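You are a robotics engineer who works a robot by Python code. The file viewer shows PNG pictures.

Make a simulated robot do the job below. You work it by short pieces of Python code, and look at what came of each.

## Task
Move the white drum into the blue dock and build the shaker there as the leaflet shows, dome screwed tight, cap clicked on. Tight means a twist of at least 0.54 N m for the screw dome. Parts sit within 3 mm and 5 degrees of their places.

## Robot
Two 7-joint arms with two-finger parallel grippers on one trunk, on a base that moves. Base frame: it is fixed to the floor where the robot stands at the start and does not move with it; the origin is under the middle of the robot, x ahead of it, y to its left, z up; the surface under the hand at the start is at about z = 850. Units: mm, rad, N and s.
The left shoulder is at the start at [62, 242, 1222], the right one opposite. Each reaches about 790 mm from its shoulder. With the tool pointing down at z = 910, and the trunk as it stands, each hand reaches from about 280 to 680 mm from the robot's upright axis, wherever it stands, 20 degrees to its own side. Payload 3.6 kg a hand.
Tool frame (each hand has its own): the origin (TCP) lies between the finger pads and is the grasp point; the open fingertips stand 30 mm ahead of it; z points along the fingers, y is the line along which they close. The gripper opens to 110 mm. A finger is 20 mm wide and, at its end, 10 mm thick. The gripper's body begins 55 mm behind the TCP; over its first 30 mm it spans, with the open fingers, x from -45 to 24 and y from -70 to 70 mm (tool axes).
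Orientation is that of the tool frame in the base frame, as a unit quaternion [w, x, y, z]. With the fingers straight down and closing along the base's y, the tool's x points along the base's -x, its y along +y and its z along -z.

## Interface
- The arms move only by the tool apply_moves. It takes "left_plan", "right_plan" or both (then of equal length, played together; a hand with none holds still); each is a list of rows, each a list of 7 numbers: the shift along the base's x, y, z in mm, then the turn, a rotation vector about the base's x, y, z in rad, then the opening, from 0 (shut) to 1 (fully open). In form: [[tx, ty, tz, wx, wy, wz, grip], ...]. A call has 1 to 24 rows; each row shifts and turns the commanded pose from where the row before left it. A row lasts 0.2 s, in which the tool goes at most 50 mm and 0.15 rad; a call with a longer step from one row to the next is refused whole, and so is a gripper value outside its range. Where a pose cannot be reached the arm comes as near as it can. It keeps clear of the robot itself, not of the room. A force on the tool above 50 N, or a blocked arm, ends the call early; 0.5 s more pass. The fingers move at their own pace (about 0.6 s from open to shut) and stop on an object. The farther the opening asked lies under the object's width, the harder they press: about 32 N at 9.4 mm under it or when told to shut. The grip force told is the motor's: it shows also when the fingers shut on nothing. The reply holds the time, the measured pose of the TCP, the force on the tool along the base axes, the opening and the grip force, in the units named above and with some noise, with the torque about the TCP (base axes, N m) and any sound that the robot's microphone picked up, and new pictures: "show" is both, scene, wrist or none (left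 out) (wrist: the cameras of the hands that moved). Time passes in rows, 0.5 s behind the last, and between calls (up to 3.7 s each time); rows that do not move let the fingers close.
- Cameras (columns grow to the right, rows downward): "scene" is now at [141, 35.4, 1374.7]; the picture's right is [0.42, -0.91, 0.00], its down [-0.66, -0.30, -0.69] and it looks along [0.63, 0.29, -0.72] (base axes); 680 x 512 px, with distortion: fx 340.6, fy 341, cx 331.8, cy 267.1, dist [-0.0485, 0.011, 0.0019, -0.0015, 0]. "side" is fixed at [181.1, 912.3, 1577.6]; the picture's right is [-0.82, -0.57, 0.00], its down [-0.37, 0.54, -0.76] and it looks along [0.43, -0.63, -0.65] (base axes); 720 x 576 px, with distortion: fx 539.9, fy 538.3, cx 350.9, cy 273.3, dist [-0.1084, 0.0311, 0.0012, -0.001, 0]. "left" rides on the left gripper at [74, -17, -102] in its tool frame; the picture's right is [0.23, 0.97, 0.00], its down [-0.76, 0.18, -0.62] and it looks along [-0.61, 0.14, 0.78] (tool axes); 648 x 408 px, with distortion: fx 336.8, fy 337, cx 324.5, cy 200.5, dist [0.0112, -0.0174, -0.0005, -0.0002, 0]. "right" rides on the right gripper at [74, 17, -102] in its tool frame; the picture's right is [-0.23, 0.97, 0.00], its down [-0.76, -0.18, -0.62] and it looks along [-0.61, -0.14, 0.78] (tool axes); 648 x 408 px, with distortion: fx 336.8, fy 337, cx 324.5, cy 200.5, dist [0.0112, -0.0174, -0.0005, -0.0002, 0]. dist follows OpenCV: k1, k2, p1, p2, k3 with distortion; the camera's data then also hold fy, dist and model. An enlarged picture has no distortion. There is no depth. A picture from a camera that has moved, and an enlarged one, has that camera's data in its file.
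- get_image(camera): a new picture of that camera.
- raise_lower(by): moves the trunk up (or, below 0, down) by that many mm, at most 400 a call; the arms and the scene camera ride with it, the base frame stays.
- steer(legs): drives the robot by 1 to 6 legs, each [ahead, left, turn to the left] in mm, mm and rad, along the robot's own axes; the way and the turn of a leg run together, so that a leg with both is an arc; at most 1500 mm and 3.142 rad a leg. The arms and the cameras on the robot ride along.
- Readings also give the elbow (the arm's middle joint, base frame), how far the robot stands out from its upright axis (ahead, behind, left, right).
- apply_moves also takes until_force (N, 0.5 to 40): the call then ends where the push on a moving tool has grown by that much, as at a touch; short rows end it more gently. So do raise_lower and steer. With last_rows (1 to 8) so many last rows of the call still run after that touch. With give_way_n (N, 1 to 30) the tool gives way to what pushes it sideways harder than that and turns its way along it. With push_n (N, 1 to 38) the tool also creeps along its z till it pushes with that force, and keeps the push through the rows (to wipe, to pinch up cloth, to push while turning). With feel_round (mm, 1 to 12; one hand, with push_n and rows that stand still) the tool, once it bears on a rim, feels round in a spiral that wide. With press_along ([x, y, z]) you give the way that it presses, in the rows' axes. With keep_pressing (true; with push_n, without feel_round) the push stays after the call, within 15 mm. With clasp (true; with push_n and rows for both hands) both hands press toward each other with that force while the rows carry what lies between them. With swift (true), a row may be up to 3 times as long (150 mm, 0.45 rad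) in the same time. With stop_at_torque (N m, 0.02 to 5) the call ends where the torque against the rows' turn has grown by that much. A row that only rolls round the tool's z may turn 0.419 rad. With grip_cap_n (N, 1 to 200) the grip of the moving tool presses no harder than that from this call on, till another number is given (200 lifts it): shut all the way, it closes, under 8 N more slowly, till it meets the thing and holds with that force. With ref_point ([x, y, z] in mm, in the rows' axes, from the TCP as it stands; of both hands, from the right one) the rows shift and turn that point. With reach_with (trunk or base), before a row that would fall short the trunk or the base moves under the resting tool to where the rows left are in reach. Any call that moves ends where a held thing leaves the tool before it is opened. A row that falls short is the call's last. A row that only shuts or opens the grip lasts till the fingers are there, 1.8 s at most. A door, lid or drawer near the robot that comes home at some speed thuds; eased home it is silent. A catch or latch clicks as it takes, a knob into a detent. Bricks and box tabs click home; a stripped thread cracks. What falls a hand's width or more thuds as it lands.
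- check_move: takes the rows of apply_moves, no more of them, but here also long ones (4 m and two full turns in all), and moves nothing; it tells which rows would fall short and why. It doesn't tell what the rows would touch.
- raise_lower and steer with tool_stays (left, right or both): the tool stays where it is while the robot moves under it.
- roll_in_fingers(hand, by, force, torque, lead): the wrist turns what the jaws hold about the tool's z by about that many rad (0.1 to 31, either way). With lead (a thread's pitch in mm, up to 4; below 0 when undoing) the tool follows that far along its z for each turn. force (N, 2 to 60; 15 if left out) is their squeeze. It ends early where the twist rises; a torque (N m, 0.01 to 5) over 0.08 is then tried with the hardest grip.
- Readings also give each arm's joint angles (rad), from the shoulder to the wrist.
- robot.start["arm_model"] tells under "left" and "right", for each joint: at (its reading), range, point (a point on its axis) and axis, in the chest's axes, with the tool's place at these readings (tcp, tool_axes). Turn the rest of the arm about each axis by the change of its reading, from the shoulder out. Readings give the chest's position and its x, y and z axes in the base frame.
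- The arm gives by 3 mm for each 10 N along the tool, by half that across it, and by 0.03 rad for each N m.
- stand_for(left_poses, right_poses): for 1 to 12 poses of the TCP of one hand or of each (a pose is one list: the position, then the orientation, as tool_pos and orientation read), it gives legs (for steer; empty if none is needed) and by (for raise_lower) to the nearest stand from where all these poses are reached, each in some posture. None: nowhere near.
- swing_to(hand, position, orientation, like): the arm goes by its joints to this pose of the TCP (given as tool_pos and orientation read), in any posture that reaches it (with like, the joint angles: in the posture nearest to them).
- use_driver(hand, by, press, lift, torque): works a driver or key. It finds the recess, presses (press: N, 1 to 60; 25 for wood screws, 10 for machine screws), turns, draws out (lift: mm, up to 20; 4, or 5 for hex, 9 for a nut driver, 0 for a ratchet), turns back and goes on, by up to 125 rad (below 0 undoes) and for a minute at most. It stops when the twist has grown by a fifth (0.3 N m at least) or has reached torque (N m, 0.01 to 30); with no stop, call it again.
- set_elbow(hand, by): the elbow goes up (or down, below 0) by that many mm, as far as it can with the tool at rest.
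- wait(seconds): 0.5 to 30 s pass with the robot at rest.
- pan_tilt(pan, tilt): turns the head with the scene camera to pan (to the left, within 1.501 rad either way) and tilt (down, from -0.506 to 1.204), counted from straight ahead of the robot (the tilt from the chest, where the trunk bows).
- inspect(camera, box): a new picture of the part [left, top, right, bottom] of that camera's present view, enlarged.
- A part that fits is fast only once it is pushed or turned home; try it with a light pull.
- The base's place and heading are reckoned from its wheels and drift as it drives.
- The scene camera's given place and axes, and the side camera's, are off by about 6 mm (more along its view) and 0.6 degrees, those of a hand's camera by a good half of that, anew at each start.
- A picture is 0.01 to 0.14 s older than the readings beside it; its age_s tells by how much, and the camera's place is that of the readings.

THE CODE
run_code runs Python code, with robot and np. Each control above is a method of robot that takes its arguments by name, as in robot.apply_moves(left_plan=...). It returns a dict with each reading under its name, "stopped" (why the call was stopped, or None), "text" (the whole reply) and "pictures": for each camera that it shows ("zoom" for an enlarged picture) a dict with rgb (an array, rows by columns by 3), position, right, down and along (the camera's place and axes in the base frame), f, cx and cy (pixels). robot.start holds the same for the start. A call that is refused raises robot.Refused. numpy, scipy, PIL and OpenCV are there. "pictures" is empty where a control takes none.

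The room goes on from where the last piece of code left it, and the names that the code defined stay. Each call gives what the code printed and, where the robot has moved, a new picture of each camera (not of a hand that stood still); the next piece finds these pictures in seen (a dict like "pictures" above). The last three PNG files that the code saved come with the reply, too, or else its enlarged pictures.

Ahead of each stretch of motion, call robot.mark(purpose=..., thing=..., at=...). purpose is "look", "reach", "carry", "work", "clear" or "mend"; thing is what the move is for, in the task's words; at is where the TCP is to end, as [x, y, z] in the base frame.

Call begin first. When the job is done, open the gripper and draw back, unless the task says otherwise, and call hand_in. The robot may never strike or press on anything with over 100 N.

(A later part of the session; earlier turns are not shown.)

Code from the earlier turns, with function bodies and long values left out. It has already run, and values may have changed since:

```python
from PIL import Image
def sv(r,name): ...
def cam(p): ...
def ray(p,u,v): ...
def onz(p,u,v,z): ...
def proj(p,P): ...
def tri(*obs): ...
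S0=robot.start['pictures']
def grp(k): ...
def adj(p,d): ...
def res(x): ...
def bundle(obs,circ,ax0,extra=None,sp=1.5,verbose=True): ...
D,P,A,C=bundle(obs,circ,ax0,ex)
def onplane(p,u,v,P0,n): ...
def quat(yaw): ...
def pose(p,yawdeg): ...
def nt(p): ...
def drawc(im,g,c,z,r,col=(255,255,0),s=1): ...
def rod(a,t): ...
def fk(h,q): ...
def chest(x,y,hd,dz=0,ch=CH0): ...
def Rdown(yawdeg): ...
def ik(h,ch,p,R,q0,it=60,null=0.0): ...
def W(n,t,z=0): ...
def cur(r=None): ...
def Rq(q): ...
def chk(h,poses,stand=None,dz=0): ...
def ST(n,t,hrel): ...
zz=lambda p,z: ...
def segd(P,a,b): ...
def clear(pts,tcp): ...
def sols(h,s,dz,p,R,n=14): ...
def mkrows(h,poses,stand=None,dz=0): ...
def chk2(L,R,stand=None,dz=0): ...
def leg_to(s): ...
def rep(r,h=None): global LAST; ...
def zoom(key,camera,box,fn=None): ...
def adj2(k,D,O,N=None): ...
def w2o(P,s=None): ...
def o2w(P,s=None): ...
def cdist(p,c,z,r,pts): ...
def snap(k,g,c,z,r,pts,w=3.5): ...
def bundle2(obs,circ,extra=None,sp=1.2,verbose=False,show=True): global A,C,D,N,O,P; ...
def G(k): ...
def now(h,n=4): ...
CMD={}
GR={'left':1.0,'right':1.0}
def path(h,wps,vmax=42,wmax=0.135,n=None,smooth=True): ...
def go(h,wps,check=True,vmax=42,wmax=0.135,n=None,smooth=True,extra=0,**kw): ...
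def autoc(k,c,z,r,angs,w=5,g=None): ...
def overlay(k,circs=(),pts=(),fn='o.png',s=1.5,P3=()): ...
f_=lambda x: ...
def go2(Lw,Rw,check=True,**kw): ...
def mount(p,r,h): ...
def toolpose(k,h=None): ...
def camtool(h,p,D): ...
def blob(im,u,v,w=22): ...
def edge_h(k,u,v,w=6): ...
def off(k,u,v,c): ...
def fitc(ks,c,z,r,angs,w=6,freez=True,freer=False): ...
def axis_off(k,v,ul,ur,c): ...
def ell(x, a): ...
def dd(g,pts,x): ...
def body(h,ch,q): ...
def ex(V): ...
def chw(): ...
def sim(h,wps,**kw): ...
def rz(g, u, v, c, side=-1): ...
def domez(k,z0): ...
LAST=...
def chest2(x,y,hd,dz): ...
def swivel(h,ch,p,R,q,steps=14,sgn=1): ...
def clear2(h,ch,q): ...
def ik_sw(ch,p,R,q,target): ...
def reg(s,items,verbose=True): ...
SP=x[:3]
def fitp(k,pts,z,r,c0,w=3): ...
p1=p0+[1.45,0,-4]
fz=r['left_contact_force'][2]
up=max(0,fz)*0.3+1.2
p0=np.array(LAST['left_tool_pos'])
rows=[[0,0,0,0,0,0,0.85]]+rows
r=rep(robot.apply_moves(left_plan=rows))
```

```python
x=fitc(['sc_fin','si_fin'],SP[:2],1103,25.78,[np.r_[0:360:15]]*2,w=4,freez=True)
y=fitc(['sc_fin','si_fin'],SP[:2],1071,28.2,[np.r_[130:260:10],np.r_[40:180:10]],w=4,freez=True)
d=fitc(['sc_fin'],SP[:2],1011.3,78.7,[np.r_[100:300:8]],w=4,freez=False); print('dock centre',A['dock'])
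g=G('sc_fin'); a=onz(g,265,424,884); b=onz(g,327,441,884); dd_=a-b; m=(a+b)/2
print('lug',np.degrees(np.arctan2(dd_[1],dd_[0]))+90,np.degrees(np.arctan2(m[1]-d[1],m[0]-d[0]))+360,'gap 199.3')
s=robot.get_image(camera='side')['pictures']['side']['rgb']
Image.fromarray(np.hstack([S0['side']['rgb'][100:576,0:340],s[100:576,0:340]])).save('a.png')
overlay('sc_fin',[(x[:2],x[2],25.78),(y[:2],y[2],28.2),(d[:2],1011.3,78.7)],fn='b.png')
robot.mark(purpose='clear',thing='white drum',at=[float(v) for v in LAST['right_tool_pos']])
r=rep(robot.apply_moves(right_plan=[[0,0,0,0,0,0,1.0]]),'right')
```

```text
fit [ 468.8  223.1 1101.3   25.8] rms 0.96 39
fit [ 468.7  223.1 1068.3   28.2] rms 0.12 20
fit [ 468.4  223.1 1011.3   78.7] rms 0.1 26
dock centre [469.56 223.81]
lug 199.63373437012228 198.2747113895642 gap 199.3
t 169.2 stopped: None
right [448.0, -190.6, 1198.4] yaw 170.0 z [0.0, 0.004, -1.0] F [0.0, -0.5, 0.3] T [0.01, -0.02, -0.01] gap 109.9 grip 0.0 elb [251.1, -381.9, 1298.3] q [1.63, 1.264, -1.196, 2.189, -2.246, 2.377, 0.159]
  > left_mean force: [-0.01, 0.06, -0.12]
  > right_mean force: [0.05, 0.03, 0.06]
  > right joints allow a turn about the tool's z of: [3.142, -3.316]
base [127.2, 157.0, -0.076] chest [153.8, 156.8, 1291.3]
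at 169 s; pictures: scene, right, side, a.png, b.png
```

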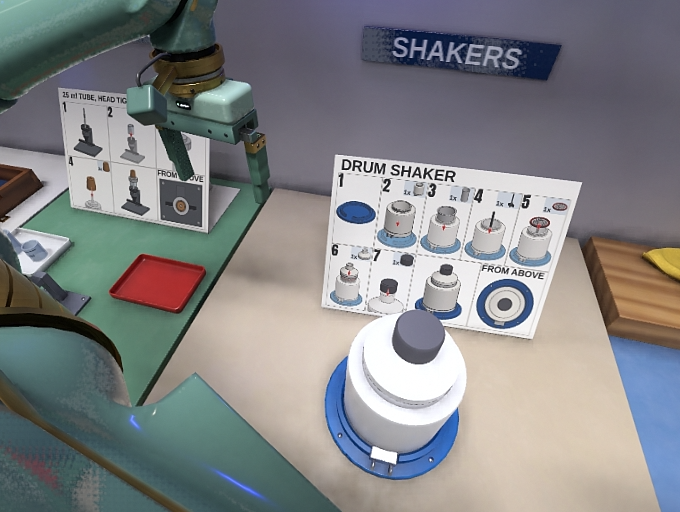

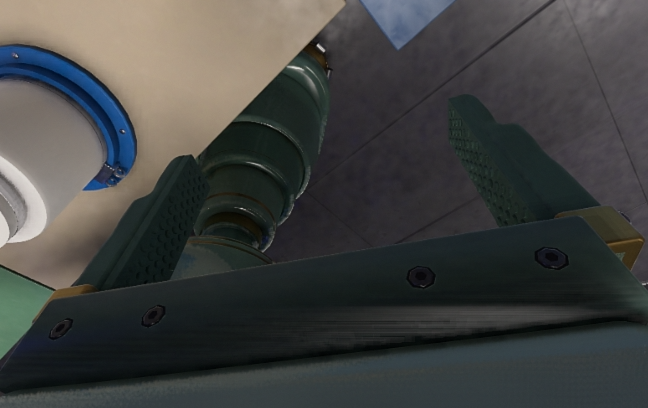

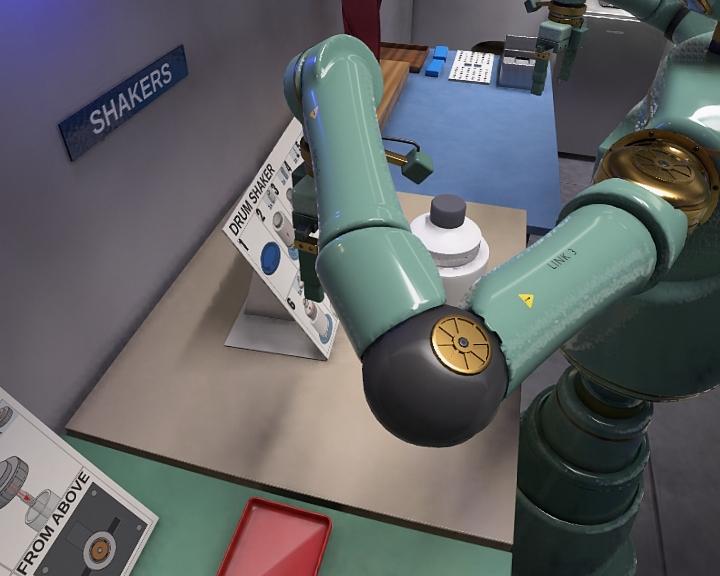

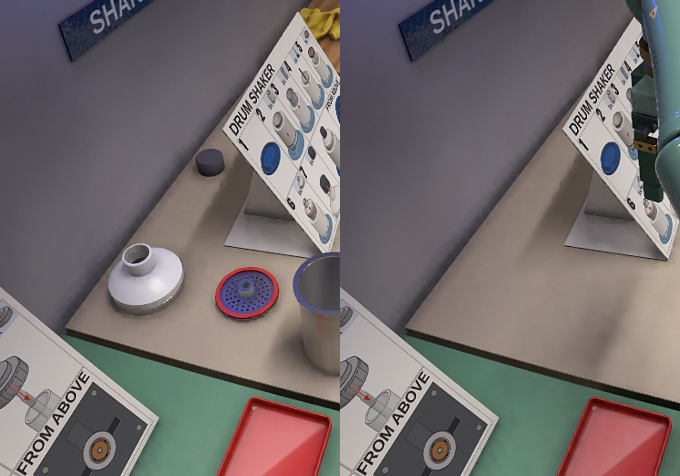

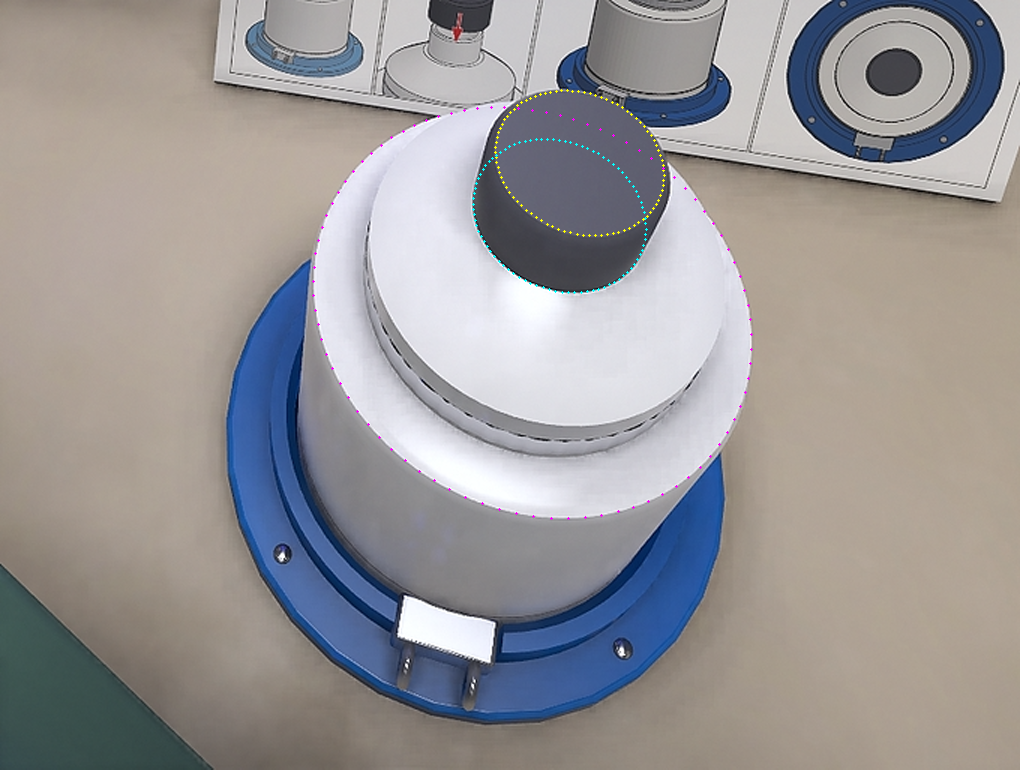

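Request:
hand_in()

```text
Handed in.
```

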